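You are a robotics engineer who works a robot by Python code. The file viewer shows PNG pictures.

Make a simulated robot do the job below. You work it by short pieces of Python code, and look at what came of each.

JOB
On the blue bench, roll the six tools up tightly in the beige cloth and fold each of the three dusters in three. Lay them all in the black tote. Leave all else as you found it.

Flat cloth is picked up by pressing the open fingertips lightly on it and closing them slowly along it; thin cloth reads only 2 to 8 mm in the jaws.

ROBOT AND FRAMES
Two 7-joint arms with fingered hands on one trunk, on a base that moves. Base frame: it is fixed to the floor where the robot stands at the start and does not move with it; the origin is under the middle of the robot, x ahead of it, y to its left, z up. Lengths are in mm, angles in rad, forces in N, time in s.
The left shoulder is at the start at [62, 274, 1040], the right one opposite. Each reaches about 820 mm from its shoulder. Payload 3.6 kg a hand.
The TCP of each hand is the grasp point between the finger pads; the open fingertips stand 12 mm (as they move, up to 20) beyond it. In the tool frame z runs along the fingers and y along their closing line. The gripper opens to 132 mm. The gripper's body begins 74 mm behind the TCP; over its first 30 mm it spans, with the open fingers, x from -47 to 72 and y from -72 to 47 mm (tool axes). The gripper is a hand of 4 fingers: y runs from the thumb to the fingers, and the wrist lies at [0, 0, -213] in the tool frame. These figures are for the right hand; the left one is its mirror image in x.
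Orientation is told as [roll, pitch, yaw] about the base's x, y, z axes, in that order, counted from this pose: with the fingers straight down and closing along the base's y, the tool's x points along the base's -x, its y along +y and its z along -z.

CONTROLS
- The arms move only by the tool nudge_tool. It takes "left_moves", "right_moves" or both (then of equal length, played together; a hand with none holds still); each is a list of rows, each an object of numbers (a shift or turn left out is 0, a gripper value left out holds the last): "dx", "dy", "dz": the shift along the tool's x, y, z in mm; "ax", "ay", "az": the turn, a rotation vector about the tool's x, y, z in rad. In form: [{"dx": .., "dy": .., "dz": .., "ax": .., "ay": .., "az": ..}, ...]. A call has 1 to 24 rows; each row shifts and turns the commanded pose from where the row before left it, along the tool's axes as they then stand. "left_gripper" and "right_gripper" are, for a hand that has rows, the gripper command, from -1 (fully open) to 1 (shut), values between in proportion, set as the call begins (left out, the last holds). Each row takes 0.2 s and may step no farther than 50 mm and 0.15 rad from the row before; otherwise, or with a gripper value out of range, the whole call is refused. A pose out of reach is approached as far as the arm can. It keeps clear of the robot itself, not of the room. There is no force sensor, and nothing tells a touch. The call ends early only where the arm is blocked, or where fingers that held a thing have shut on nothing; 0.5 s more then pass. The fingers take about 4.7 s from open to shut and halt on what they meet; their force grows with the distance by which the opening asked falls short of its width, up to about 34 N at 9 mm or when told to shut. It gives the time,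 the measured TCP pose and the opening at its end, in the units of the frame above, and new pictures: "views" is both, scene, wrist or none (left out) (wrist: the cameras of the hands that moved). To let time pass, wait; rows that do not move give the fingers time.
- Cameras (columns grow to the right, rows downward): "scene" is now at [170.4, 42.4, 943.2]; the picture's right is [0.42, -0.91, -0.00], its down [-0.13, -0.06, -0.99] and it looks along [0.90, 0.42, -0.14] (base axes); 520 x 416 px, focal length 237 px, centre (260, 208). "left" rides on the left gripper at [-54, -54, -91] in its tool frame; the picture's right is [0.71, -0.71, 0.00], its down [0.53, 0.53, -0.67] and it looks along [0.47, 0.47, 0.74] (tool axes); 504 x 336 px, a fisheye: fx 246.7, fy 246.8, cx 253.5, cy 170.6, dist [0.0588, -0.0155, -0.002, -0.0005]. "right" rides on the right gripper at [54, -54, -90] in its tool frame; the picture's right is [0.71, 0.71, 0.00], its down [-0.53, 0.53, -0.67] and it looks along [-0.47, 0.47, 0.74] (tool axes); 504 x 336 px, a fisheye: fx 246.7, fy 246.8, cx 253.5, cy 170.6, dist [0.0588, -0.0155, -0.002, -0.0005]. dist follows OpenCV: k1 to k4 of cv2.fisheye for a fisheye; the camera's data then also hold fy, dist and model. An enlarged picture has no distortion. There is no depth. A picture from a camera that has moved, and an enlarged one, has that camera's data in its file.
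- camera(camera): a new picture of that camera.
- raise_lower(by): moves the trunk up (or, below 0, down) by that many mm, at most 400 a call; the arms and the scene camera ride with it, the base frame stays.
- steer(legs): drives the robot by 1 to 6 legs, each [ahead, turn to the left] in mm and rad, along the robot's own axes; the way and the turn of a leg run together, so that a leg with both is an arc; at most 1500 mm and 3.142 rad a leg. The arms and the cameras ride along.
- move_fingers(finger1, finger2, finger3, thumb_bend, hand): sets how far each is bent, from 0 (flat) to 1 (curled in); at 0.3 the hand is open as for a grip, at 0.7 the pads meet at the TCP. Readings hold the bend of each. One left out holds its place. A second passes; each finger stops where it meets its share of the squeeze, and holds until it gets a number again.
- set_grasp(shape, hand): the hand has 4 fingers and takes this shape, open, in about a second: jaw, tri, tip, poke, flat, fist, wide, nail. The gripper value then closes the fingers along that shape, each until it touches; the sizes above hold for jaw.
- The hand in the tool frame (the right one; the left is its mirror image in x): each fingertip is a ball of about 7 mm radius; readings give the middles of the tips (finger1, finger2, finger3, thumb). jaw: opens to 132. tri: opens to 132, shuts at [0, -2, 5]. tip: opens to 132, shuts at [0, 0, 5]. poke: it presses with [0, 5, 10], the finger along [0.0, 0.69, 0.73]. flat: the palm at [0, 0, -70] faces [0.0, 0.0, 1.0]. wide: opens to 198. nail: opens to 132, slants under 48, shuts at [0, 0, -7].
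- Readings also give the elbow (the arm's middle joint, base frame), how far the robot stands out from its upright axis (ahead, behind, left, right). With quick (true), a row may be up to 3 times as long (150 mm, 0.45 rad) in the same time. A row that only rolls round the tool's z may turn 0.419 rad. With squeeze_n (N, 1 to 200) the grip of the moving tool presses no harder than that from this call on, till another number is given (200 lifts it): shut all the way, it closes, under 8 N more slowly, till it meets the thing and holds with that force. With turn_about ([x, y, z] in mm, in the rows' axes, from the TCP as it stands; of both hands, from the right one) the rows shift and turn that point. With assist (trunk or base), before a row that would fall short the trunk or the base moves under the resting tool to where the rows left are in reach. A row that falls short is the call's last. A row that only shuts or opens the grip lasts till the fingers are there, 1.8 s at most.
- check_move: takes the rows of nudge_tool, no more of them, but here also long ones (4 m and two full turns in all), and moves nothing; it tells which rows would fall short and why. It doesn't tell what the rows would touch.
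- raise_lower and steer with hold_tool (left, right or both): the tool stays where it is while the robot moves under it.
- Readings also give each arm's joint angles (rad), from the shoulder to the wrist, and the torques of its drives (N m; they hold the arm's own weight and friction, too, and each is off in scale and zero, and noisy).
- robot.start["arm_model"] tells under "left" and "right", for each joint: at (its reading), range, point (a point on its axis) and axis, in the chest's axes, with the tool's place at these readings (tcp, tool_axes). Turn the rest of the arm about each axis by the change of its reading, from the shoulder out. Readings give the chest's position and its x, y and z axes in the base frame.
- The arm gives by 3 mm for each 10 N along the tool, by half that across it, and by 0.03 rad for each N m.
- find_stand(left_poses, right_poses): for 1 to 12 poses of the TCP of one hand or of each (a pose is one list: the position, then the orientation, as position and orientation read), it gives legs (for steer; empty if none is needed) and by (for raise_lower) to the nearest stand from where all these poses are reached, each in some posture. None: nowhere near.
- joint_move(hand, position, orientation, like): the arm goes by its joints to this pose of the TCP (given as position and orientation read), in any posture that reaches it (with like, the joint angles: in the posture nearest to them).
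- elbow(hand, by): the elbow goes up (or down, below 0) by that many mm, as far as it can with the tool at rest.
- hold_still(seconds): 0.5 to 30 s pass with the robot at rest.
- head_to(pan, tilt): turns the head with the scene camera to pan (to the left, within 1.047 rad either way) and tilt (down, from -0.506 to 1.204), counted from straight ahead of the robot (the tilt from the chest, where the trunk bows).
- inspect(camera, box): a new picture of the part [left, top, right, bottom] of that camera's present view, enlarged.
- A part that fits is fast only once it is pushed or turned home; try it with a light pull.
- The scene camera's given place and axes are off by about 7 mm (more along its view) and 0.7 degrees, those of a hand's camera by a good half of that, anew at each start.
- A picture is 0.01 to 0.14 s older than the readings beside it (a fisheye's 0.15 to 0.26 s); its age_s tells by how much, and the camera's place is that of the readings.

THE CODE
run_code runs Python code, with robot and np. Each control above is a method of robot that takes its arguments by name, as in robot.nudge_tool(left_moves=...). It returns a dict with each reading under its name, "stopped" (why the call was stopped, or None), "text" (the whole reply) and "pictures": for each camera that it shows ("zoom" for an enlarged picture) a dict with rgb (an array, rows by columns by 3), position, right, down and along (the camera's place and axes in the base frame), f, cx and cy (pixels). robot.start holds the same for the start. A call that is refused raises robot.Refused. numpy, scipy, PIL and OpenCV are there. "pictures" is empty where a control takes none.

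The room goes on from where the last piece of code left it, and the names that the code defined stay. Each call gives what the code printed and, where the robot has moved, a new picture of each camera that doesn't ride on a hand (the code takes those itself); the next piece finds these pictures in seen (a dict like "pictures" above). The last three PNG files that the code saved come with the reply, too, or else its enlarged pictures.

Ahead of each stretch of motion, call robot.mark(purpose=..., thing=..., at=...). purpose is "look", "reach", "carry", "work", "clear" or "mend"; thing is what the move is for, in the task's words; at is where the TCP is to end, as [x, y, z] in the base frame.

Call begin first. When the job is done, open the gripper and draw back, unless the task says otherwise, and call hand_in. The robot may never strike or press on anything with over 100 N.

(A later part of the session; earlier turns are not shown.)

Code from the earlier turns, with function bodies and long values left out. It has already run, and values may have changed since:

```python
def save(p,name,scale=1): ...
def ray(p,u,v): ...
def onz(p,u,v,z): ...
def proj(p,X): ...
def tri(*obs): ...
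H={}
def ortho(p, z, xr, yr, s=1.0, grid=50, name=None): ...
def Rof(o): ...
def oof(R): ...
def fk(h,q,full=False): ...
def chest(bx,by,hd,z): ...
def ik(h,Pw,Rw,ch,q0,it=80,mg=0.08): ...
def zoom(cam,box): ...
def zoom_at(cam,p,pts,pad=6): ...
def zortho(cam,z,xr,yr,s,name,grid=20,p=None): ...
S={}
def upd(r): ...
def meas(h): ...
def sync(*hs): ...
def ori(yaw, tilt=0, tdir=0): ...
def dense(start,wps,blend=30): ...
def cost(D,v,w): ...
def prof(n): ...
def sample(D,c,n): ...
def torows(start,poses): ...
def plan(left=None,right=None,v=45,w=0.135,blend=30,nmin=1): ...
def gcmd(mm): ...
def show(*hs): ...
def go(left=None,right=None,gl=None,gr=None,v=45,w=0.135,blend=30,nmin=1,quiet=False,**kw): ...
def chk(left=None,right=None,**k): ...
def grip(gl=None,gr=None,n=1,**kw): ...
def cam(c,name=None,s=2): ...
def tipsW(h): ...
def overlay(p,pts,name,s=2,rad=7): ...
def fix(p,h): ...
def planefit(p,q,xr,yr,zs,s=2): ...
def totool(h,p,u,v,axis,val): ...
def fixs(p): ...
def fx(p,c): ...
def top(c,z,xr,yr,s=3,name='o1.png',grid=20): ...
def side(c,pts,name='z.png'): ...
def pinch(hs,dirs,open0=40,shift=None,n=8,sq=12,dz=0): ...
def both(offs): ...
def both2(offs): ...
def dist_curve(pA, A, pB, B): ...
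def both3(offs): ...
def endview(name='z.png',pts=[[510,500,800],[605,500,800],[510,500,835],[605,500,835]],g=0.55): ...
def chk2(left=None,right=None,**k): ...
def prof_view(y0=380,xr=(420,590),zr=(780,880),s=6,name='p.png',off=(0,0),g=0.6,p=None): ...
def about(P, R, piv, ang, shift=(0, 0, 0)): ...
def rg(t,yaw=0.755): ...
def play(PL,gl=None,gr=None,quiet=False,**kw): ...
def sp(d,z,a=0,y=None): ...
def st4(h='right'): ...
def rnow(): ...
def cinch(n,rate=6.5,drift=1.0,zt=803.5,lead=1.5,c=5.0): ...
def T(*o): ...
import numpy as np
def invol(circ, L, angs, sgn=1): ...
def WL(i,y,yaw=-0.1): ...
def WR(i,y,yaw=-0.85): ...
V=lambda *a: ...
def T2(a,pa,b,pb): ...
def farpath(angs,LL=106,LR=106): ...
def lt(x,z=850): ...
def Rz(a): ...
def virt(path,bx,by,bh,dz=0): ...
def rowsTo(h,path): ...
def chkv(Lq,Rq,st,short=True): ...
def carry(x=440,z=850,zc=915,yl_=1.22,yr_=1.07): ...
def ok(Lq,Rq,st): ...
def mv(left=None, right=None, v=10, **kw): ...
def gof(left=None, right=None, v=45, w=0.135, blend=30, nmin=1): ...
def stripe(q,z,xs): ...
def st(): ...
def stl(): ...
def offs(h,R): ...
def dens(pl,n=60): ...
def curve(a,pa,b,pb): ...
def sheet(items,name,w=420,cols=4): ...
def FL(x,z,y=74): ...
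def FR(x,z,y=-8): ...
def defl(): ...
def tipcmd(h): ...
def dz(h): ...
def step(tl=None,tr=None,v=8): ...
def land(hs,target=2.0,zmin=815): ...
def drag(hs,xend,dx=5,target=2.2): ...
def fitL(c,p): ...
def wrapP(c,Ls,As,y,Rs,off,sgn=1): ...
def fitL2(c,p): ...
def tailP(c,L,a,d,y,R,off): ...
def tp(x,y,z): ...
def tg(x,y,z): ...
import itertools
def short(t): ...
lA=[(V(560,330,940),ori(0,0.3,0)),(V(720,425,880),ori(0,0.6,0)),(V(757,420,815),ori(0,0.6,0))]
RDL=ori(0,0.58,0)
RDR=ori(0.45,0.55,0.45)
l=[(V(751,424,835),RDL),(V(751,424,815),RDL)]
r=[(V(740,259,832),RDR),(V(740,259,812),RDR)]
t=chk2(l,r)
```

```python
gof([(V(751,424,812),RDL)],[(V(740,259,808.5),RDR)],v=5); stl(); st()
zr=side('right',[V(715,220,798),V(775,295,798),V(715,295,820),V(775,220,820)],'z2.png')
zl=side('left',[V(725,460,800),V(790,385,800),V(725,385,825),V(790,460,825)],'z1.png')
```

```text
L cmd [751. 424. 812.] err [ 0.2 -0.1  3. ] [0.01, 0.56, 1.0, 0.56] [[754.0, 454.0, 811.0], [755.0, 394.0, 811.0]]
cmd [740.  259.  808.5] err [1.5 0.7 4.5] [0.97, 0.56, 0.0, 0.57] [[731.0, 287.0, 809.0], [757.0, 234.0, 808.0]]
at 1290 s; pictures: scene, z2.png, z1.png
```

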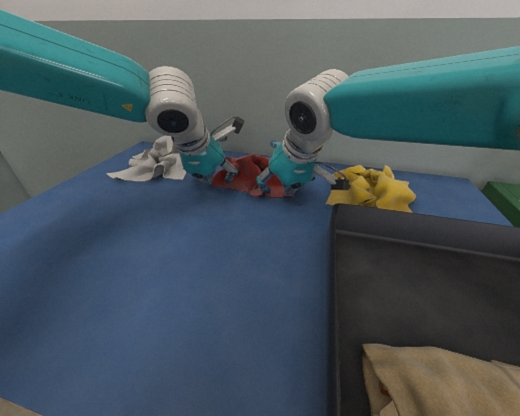

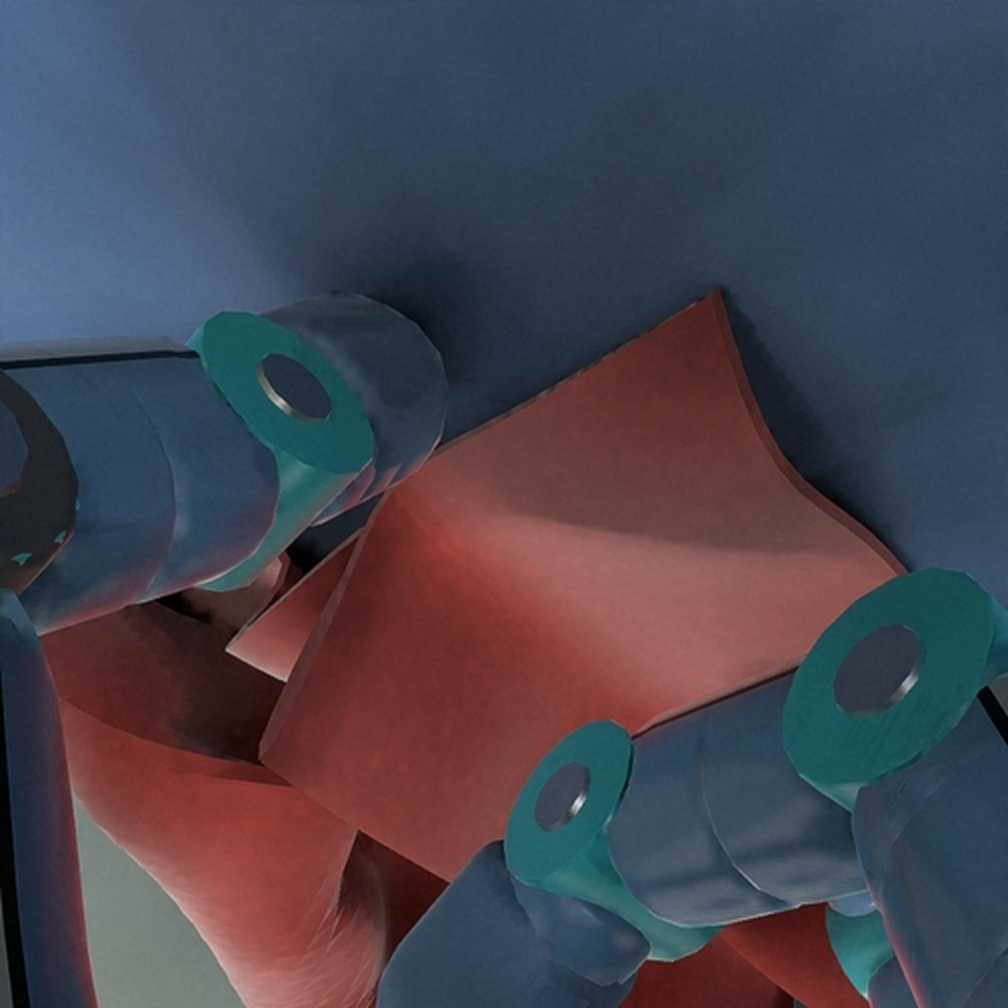

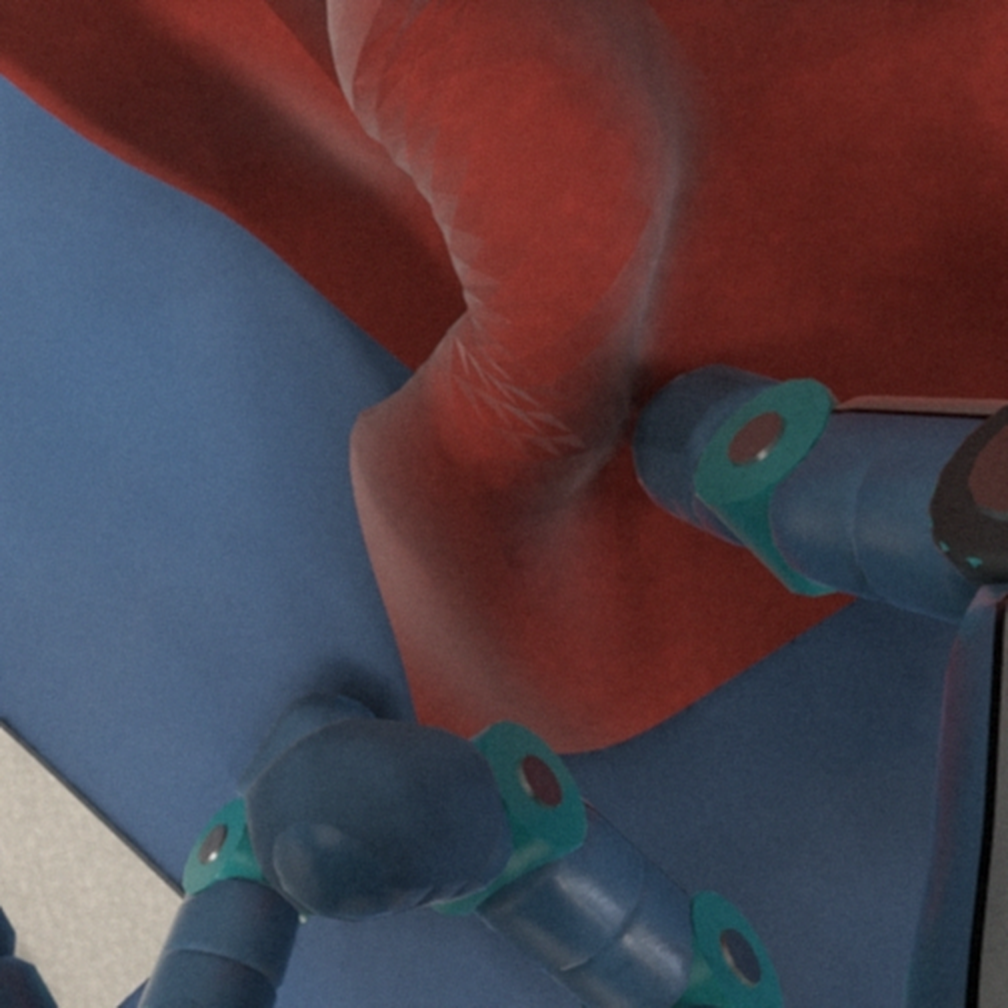

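```python
gof([(V(751,424,814.5),RDL)],[(V(740,259,812.3),RDR)],v=5)
robot.mark(purpose='work',thing='red duster',at=[740,259,812])
def closeP(hs=('left','right'),b=0.73,wait=0.8):
    for h in hs: upd(robot.move_fingers(finger2=b,thumb_bend=b,hand=h))
    upd(robot.hold_still(seconds=wait))
def gap(h):
    T=np.array(S[h+'_fingertips']); return round(float(np.linalg.norm(T[1]-T[3])),1)
closeP(); stl(); st(); print(gap('left'),gap('right'))
zr=side('right',[V(715,220,798),V(775,295,798),V(715,295,820),V(775,220,820)],'z2.png')
zl=side('left',[V(725,460,800),V(790,385,800),V(725,385,825),V(790,460,825)],'z1.png')
```

```text
L cmd [751.  424.  814.5] err [-0.2  1.2  3.3] [0.01, 0.65, 1.0, 0.73] [[755.0, 438.0, 811.0], [750.0, 426.0, 818.0]]
cmd [740.  259.  812.3] err [2.2 0.5 0.5] [1.0, 0.67, 0.0, 0.73] [[741.0, 271.0, 808.0], [744.0, 258.0, 812.0]]
14.3 13.9
at 1295 s; pictures: scene, z2.png, z1.png
```

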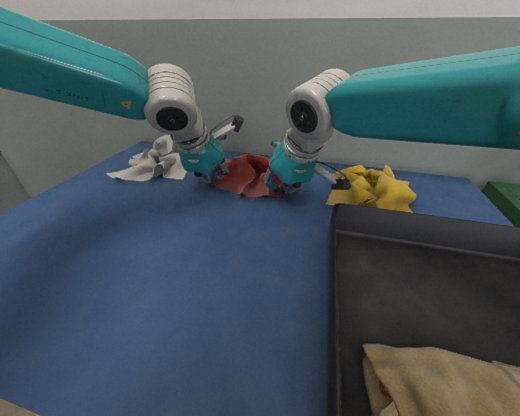

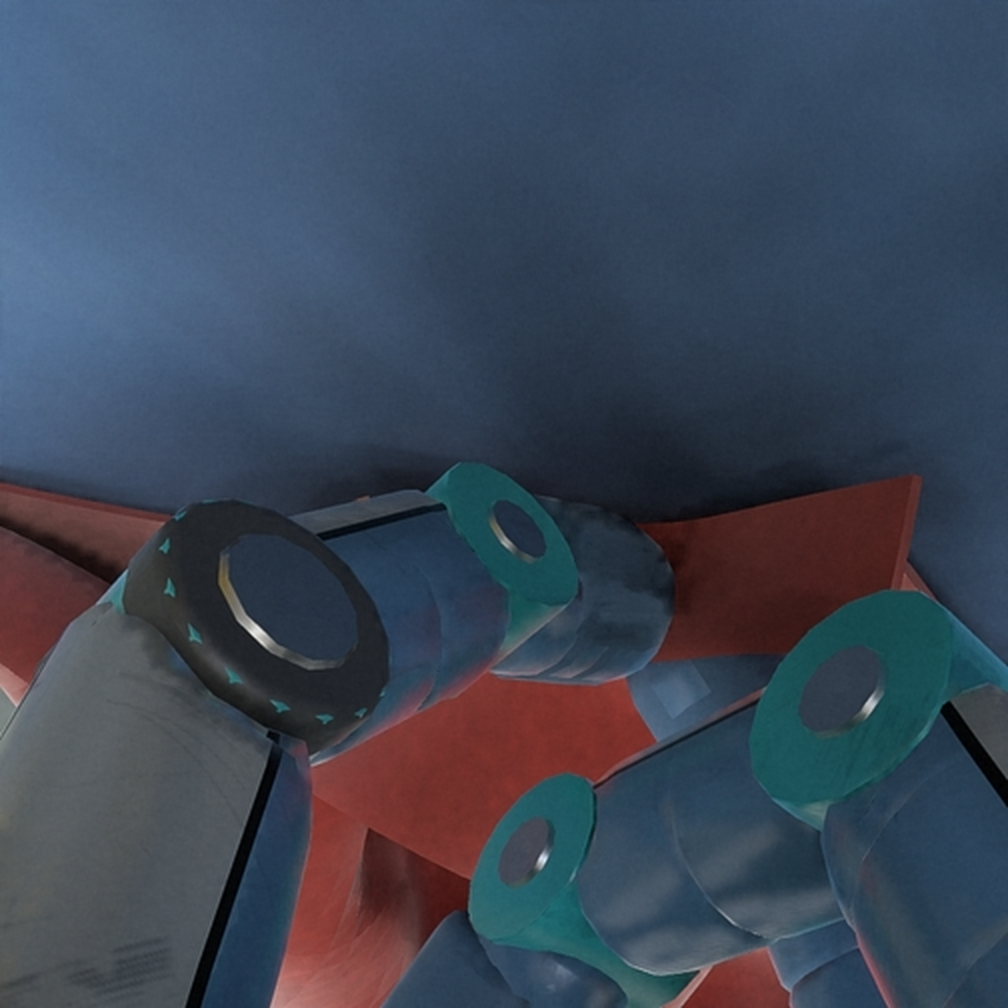

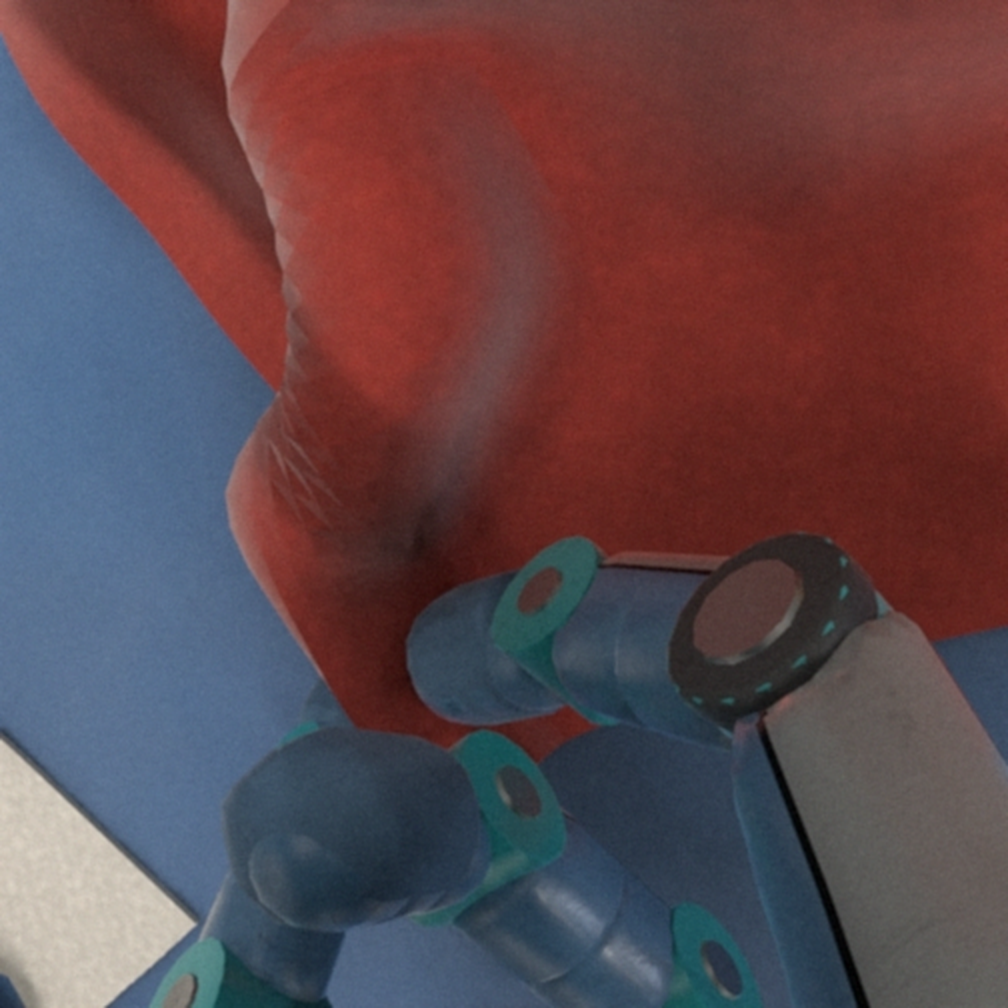

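```python
robot.mark(purpose='carry',thing='red duster',at=[600,255,1040])
l=[(V(748,426,835),RDL),(V(700,455,920),ori(0,0.58,0)),(V(610,475,1040),ori(0,0.6,0))]
r=[(V(737,259,833),RDR),(V(695,255,920),ori(0.35,0.55,0.35)),(V(610,255,1038),ori(0.1,0.6,0.1))]
t=chk2(l,r); print(t)
if t.startswith('every'): gof(l,r,v=25,blend=25)
stl(); st(); print(gap('left'),gap('right'))
c=cam('scene','a.png'); c=cam('left','b.png'); c=cam('right','c.png')
```

```text
every row is in reach
L cmd [ 610.  475. 1040.] err [-0.1  0.6  1.8] [0.01, 0.65, 1.0, 0.74] [[614.0, 488.0, 1036.0], [610.0, 475.0, 1043.0]]
cmd [ 610.  255. 1038.] err [1.5 0.7 0.5] [1.0, 0.68, 0.0, 0.74] [[614.0, 265.0, 1034.0], [611.0, 256.0, 1039.0]]
15.6 11.7
at 1301 s; pictures: scene, a.png, b.png, c.png
```

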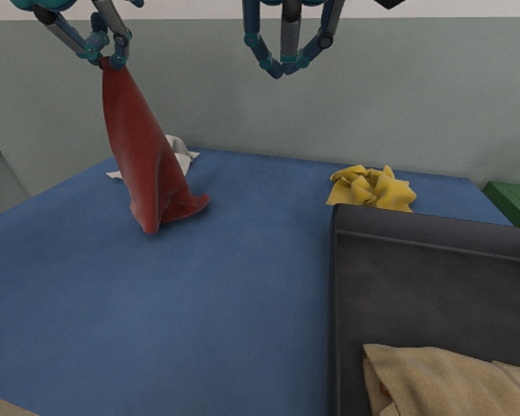

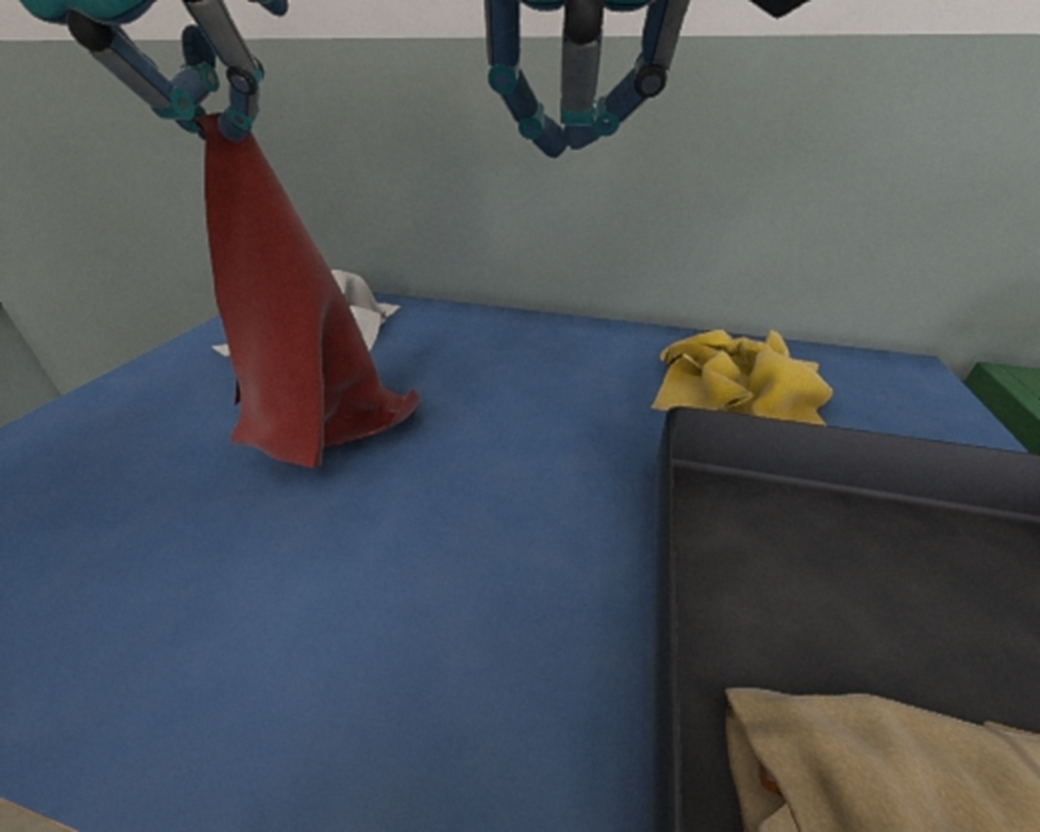

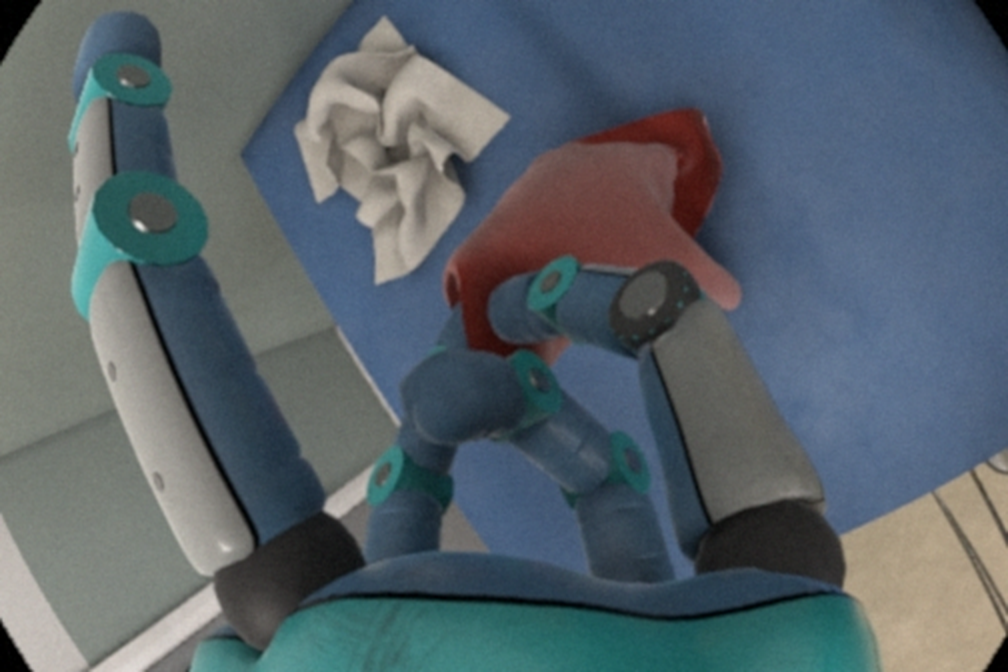

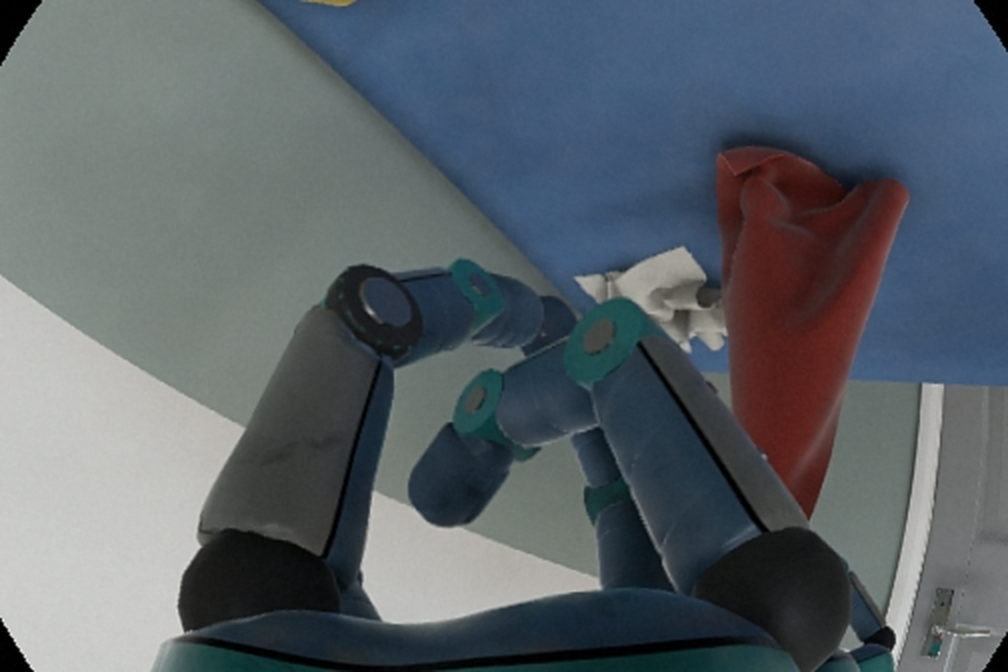

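```python
zs=side('scene',[V(560,540,800),V(700,380,800),V(560,380,930),V(700,540,930)],'z1.png')
zr=side('right',[V(560,540,800),V(700,380,800),V(560,380,900),V(700,540,900)],'z2.png')
zl=side('left',[V(560,560,800),V(740,380,800),V(560,380,800),V(740,560,800)],'z3.png')
```

```text
at 1303 s; pictures: z1.png, z2.png, z3.png
```

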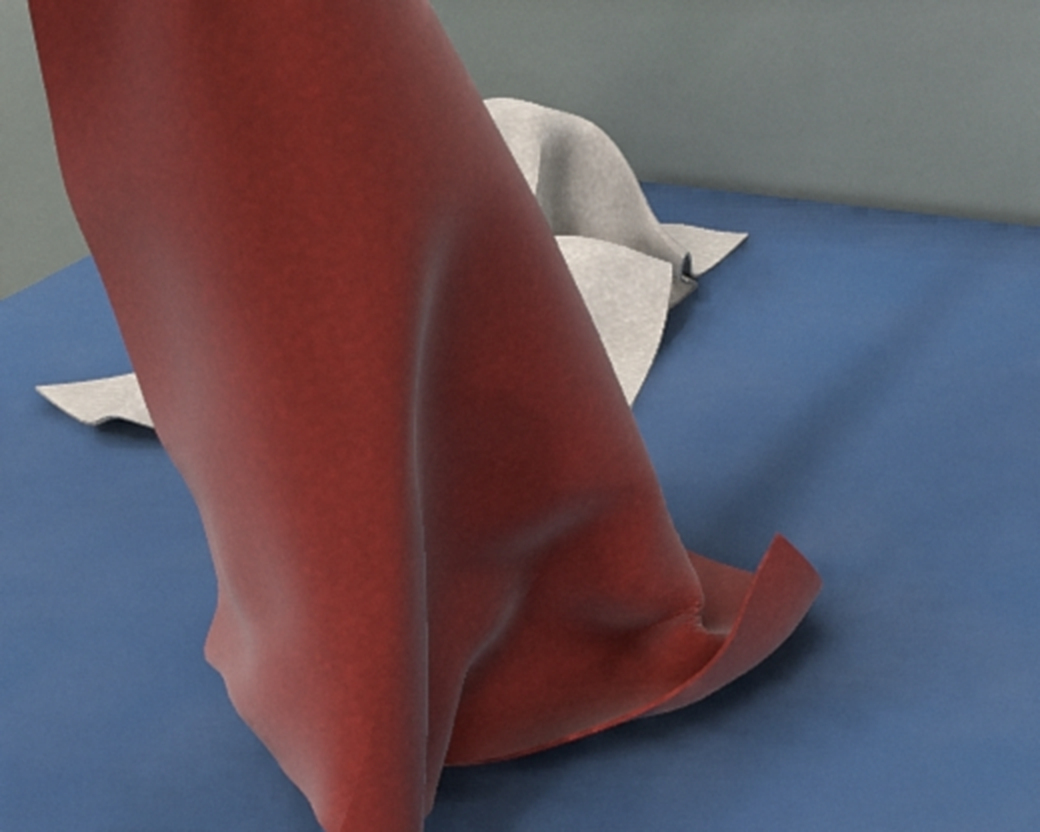

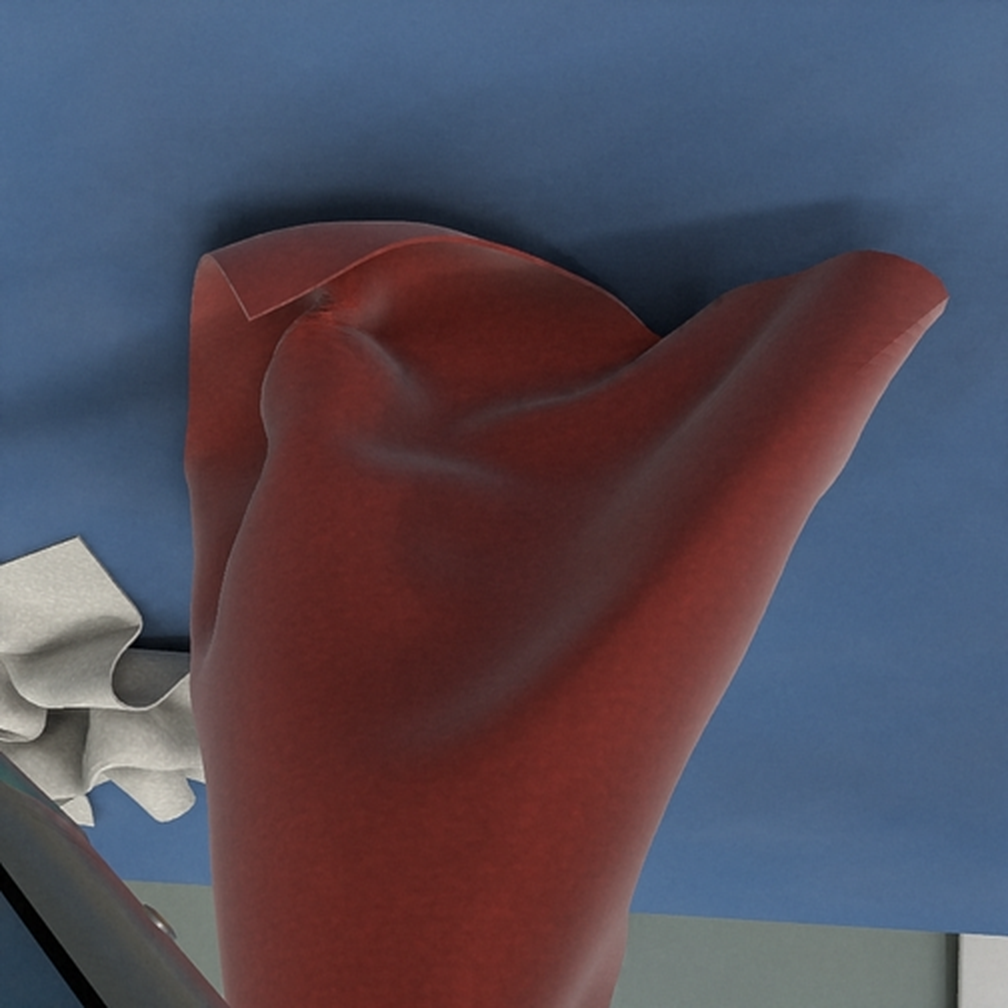

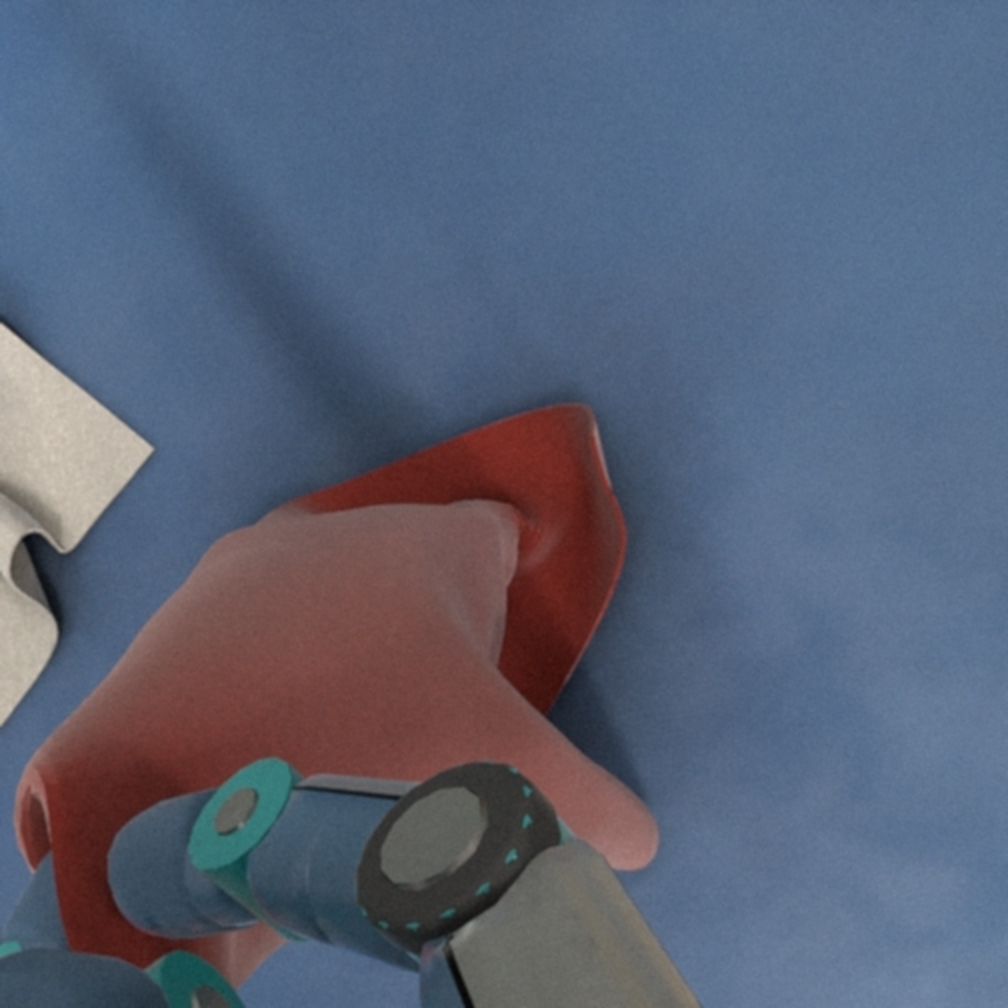

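```python
robot.mark(purpose='mend',thing='red duster',at=[620,370,1140])
for yw,tl in ((1.9,0.5),(1.9,0.7),(1.9,0.3)):
    l=[(V(615,450,1110),ori(0.6,tl,0)),(V(620,370,1140),ori(yw,tl,0))]
    r=[(V(580,220,1000),ori(0.3,0.7,0.3)),(V(540,215,960),ori(0.5,0.8,0.5))]
    print(yw,tl,chk2(l,r)[:250])
```

```text
1.9 0.5 every row is in reach
1.9 0.7 every row is in reach
1.9 0.3 every row is in reach
at 1303 s; pictures: scene
```

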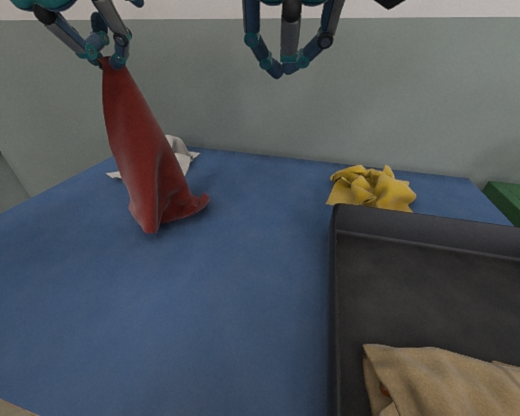

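```python
upd(robot.move_fingers(finger2=0.55,thumb_bend=0.55,hand='right'))
l=[(V(615,455,1115),ori(0.5,0.5,0)),(V(620,380,1145),ori(1.9,0.4,0))]
r=[(V(580,220,1000),ori(0.3,0.7,0.3)),(V(545,225,950),ori(0.6,0.8,0.6))]
t=chk2(l,r); print(t)
if t.startswith('every'): gof(l,r,v=25,w=0.1,blend=25)
upd(robot.hold_still(seconds=1.0))
stl(); st(); print(gap('left'),gap('right'))
c=cam('scene','a.png'); c=cam('right','c.png')
```

```text
every row is in reach
L cmd [ 620.  380. 1145.] err [ 0.4 -0.6  0.9] [0.01, 0.65, 1.0, 0.74] [[612.0, 375.0, 1134.0], [619.0, 379.0, 1146.0]]
cmd [545. 225. 950.] err [2.3 1.7 0.4] [1.0, 0.55, 0.0, 0.55] [[533.0, 254.0, 947.0], [568.0, 202.0, 947.0]]
14.5 62.5
at 1312 s; pictures: scene, a.png, c.png
```

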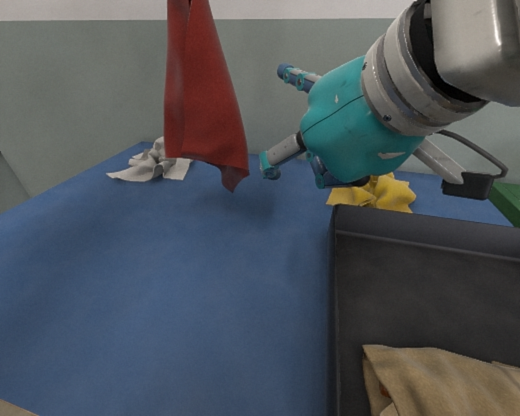

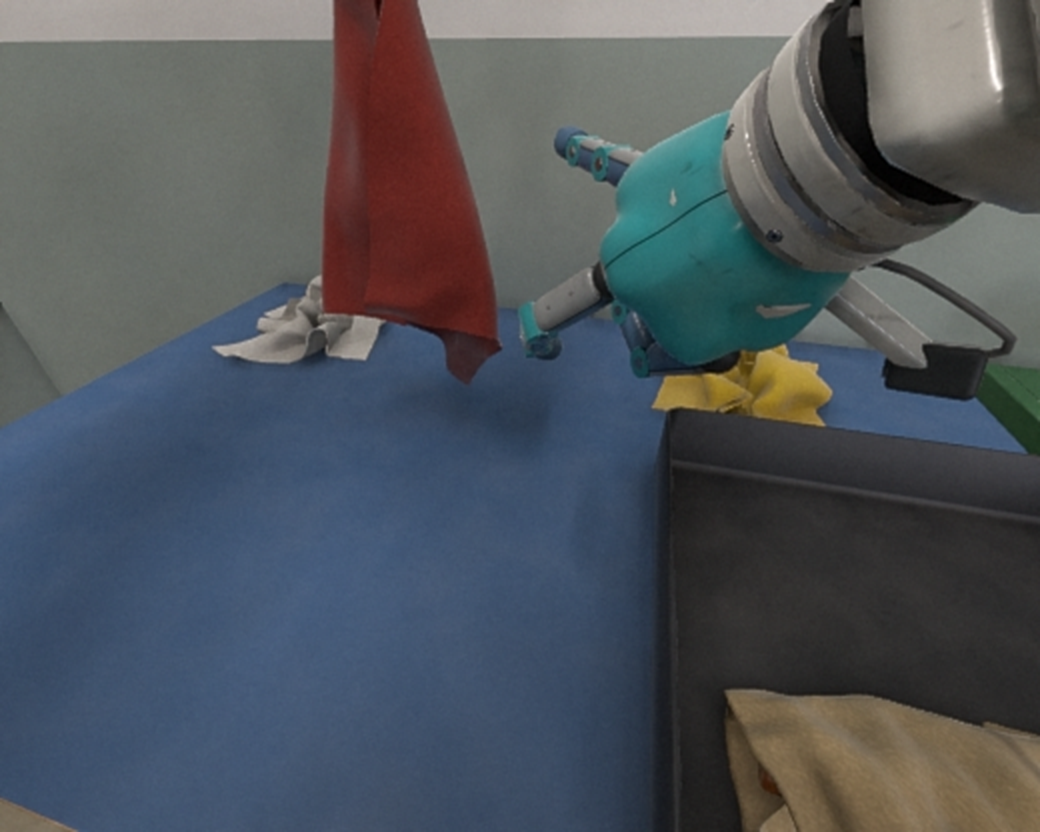

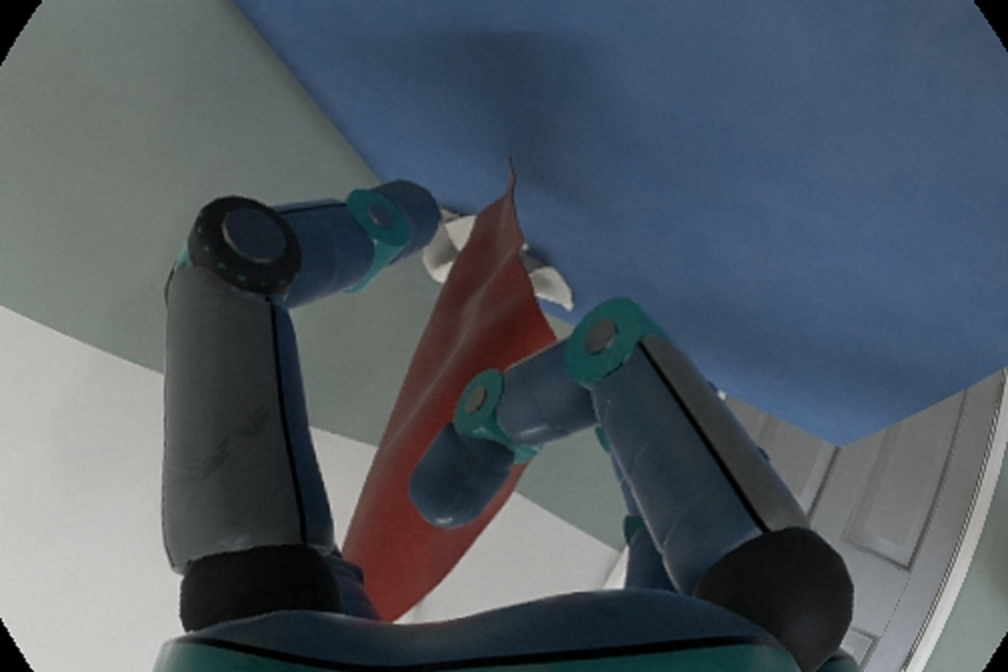

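```python
zs=side('scene',[V(560,430,830),V(680,290,830),V(560,290,990),V(680,430,990)],'z1.png')
zr=side('right',[V(560,430,830),V(680,290,830),V(560,290,990),V(680,430,990)],'z2.png')
c=cam('left','b.png')
```

```text
at 1312 s; pictures: z1.png, z2.png, b.png
```

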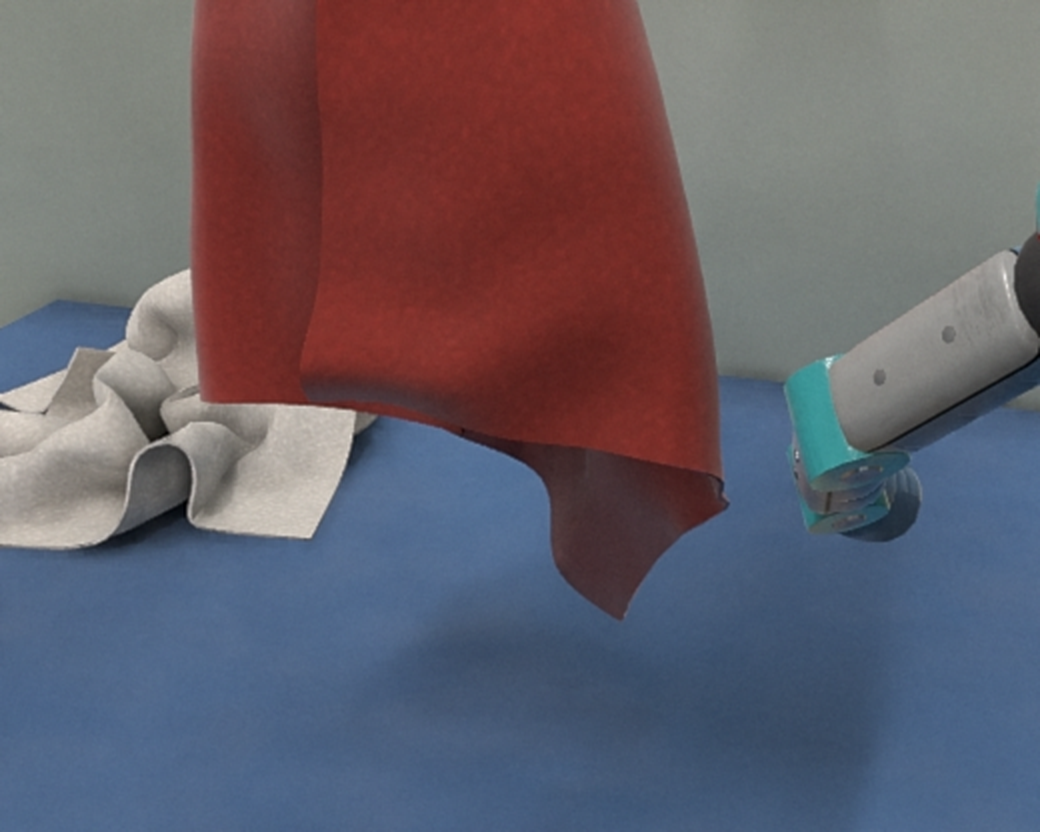

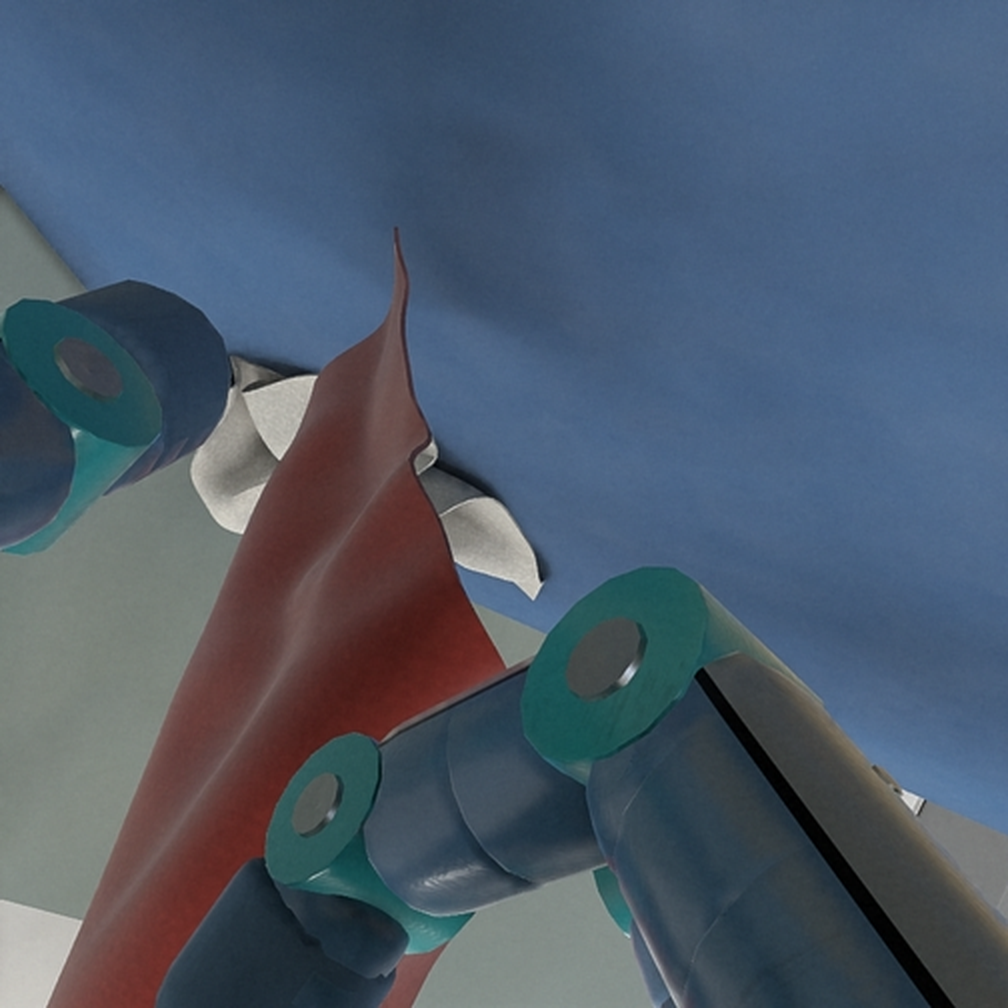

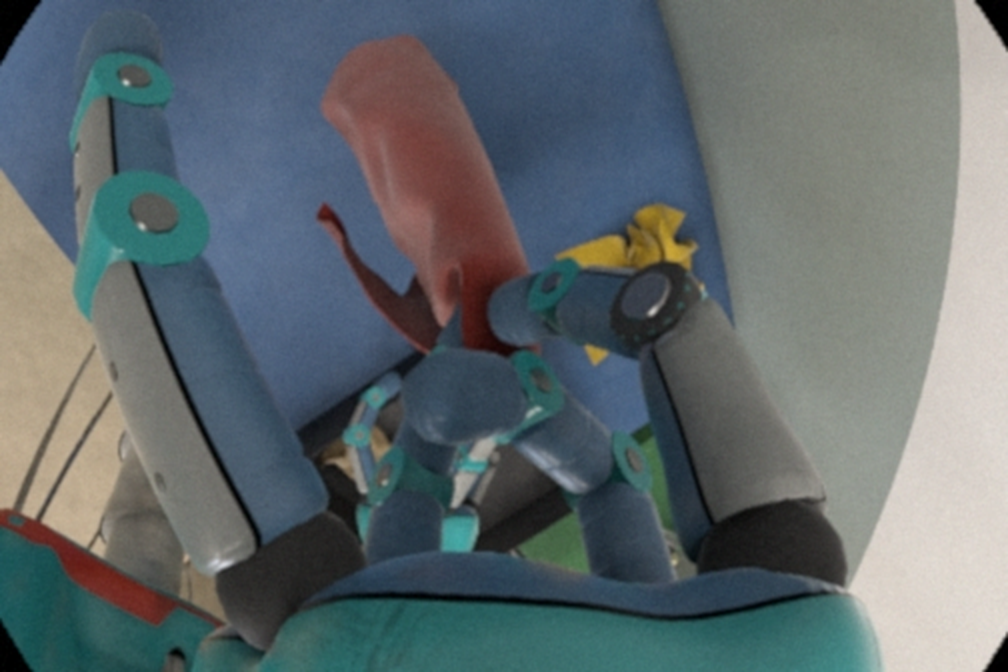

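```python
cl=fx(H['left'],'left')
sc=1040/zs['rgb'].shape[1]
print('A',tri((zs,300/sc,385/sc),(cl,325/2,208/2)))
print('D',T2(zs,(622,618),zr,(396,229)),'fold',T2(zs,(728,505),zr,(420,450)))
am=robot.start['arm_model']
for h in ('left','right'):
    J=am[h]; J=J['joints'] if isinstance(J,dict) and 'joints' in J else J
    try: print(h,[np.round(j['range'],2).tolist() for j in J])
    except Exception as e: print(str(J)[:600])
print([k for k in S if 'joint' in k], S['left_joints'] if 'left_joints' in S else '')
for yw in (2.6,3.0,3.4,3.8,4.2):
    l=[(V(620,380,1145),ori(min(yw,3.0),0.4,0)),(V(620,380,1145),ori(yw,0.4,0))]
    print(yw,chk2(l,None)[:160])
```

```text
A (array([569.3, 384.7, 943.6]), [1.6, 1.6])
D (array([681.9, 357. , 818.7]), [0.7, 0.7]) fold (array([602.3, 300.3, 904. ]), [2.1, 2.1])
{'at': [2.04378, 1.46032, -1.41424, 1.99037, -1.03184, 1.70466, -0.57683], 'range': [[-1.15192, 2.96706], [-0.40143, 2.56563], [-2.56563, 2.56563], [0.03491, 2.51327], [-2.86234, 2.86234], [-2.00713, 2.00713], [-3.00197, 3.00197]], 'point': [[18.9, 214.5, 1.4], [36.8, 273.9, 29.4], [70.0, 350.9, 71.1], [169.0, 514.7, 180.2], [235.7, 453.9, 214.8], [338.8, 291.8, 252.8], [344.5, 291.5, 198.1]], 'axis': [[0.0003, -0.9553, -0.2956], [-0.4564, -0.2631, 0.85], [-0.3549, -0.8222, -0.445], [0.578, 0.1812, -0.7957], [-0.5265, 0.8277, -0.194], [0.8317, 0.5488, 0.0841], [-0.1042, 0.0056, 0.9945]], 'slid
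{'at': [1.9237, 0.57962, -1.13761, 2.03331, 1.93156, -1.59837, 0.32498], 'range': [[-1.15192, 2.96706], [-0.40143, 2.56563], [-2.56563, 2.56563], [0.03491, 2.51327], [-2.86234, 2.86234], [-2.00713, 2.00713], [-3.00197, 3.00197]], 'point': [[18.9, -214.6, 1.4], [37.8, -274.7, 27.3], [122.2, -290.1, 64.7], [321.7, -297.8, 157.9], [316.7, -202.2, 171.1], [253.6, -16.8, 171.4], [259.5, -16.3, 116.7]], 'axis': [[-0.0003, -0.9554, 0.2955], [0.3465, -0.2773, -0.8961], [0.9016, -0.1654, 0.3998], [-0.4232, -0.1456, 0.8943], [-0.322, 0.9467, 0.0017], [0.9418, 0.3201, 0.1031], [0.1059, 0.0087, -0.9943]],
['left_joint angles', 'left_joint torques', 'right_joint angles', 'right_joint torques', "left joints allow a turn about the tool's z of", "right joints allow a turn about the tool's z of"] 
2.6 every row is in reach
3.0 every row is in reach
3.4 every row is in reach
3.8 every row is in reach
4.2 left hand would fall short: row 16, 17, 18 (row 16: joint 3, 7 at its end (1 is at the shoulder); short by 2.0 mm and 0.14 rad; another posture of the arm reach
at 1312 s; pictures: scene
```

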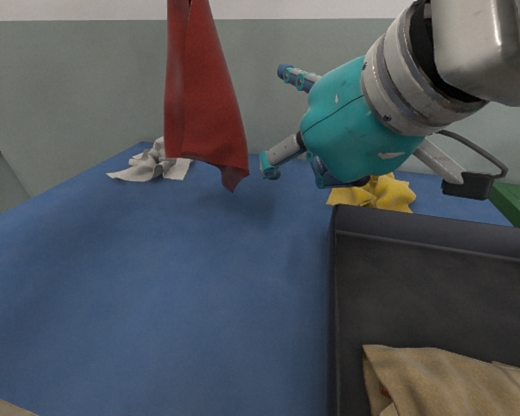

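```python
l=[(V(622,360,1140),ori(2.6,0.35,0)),(V(622,350,1140),ori(3.4,0.3,0))]
r=[(V(535,255,945),ori(0.45,0.85,0.45))]
t=chk2(l,r); print(t)
if t.startswith('every'): gof(l,r,v=25,w=0.1,blend=10)
upd(robot.hold_still(seconds=1.0))
stl(); st()
zs=side('scene',[V(540,400,830),V(680,260,830),V(540,260,990),V(680,400,990)],'z1.png')
zr=side('right',[V(550,380,860),V(680,270,860),V(550,270,990),V(680,380,990)],'z2.png')
cl=fx(cam('left','b.png'),'left')
```

```text
every row is in reach
L cmd [ 622.  350. 1140.] err [ 1.5 -0.5  1.7] [0.01, 0.65, 1.0, 0.75] [[629.0, 337.0, 1135.0], [623.0, 348.0, 1143.0]]
cmd [535. 255. 945.] err [1.9 1.4 0.2] [1.0, 0.55, 0.0, 0.55] [[527.0, 286.0, 942.0], [554.0, 229.0, 942.0]]
at 1319 s; pictures: scene, z1.png, z2.png, b.png
```

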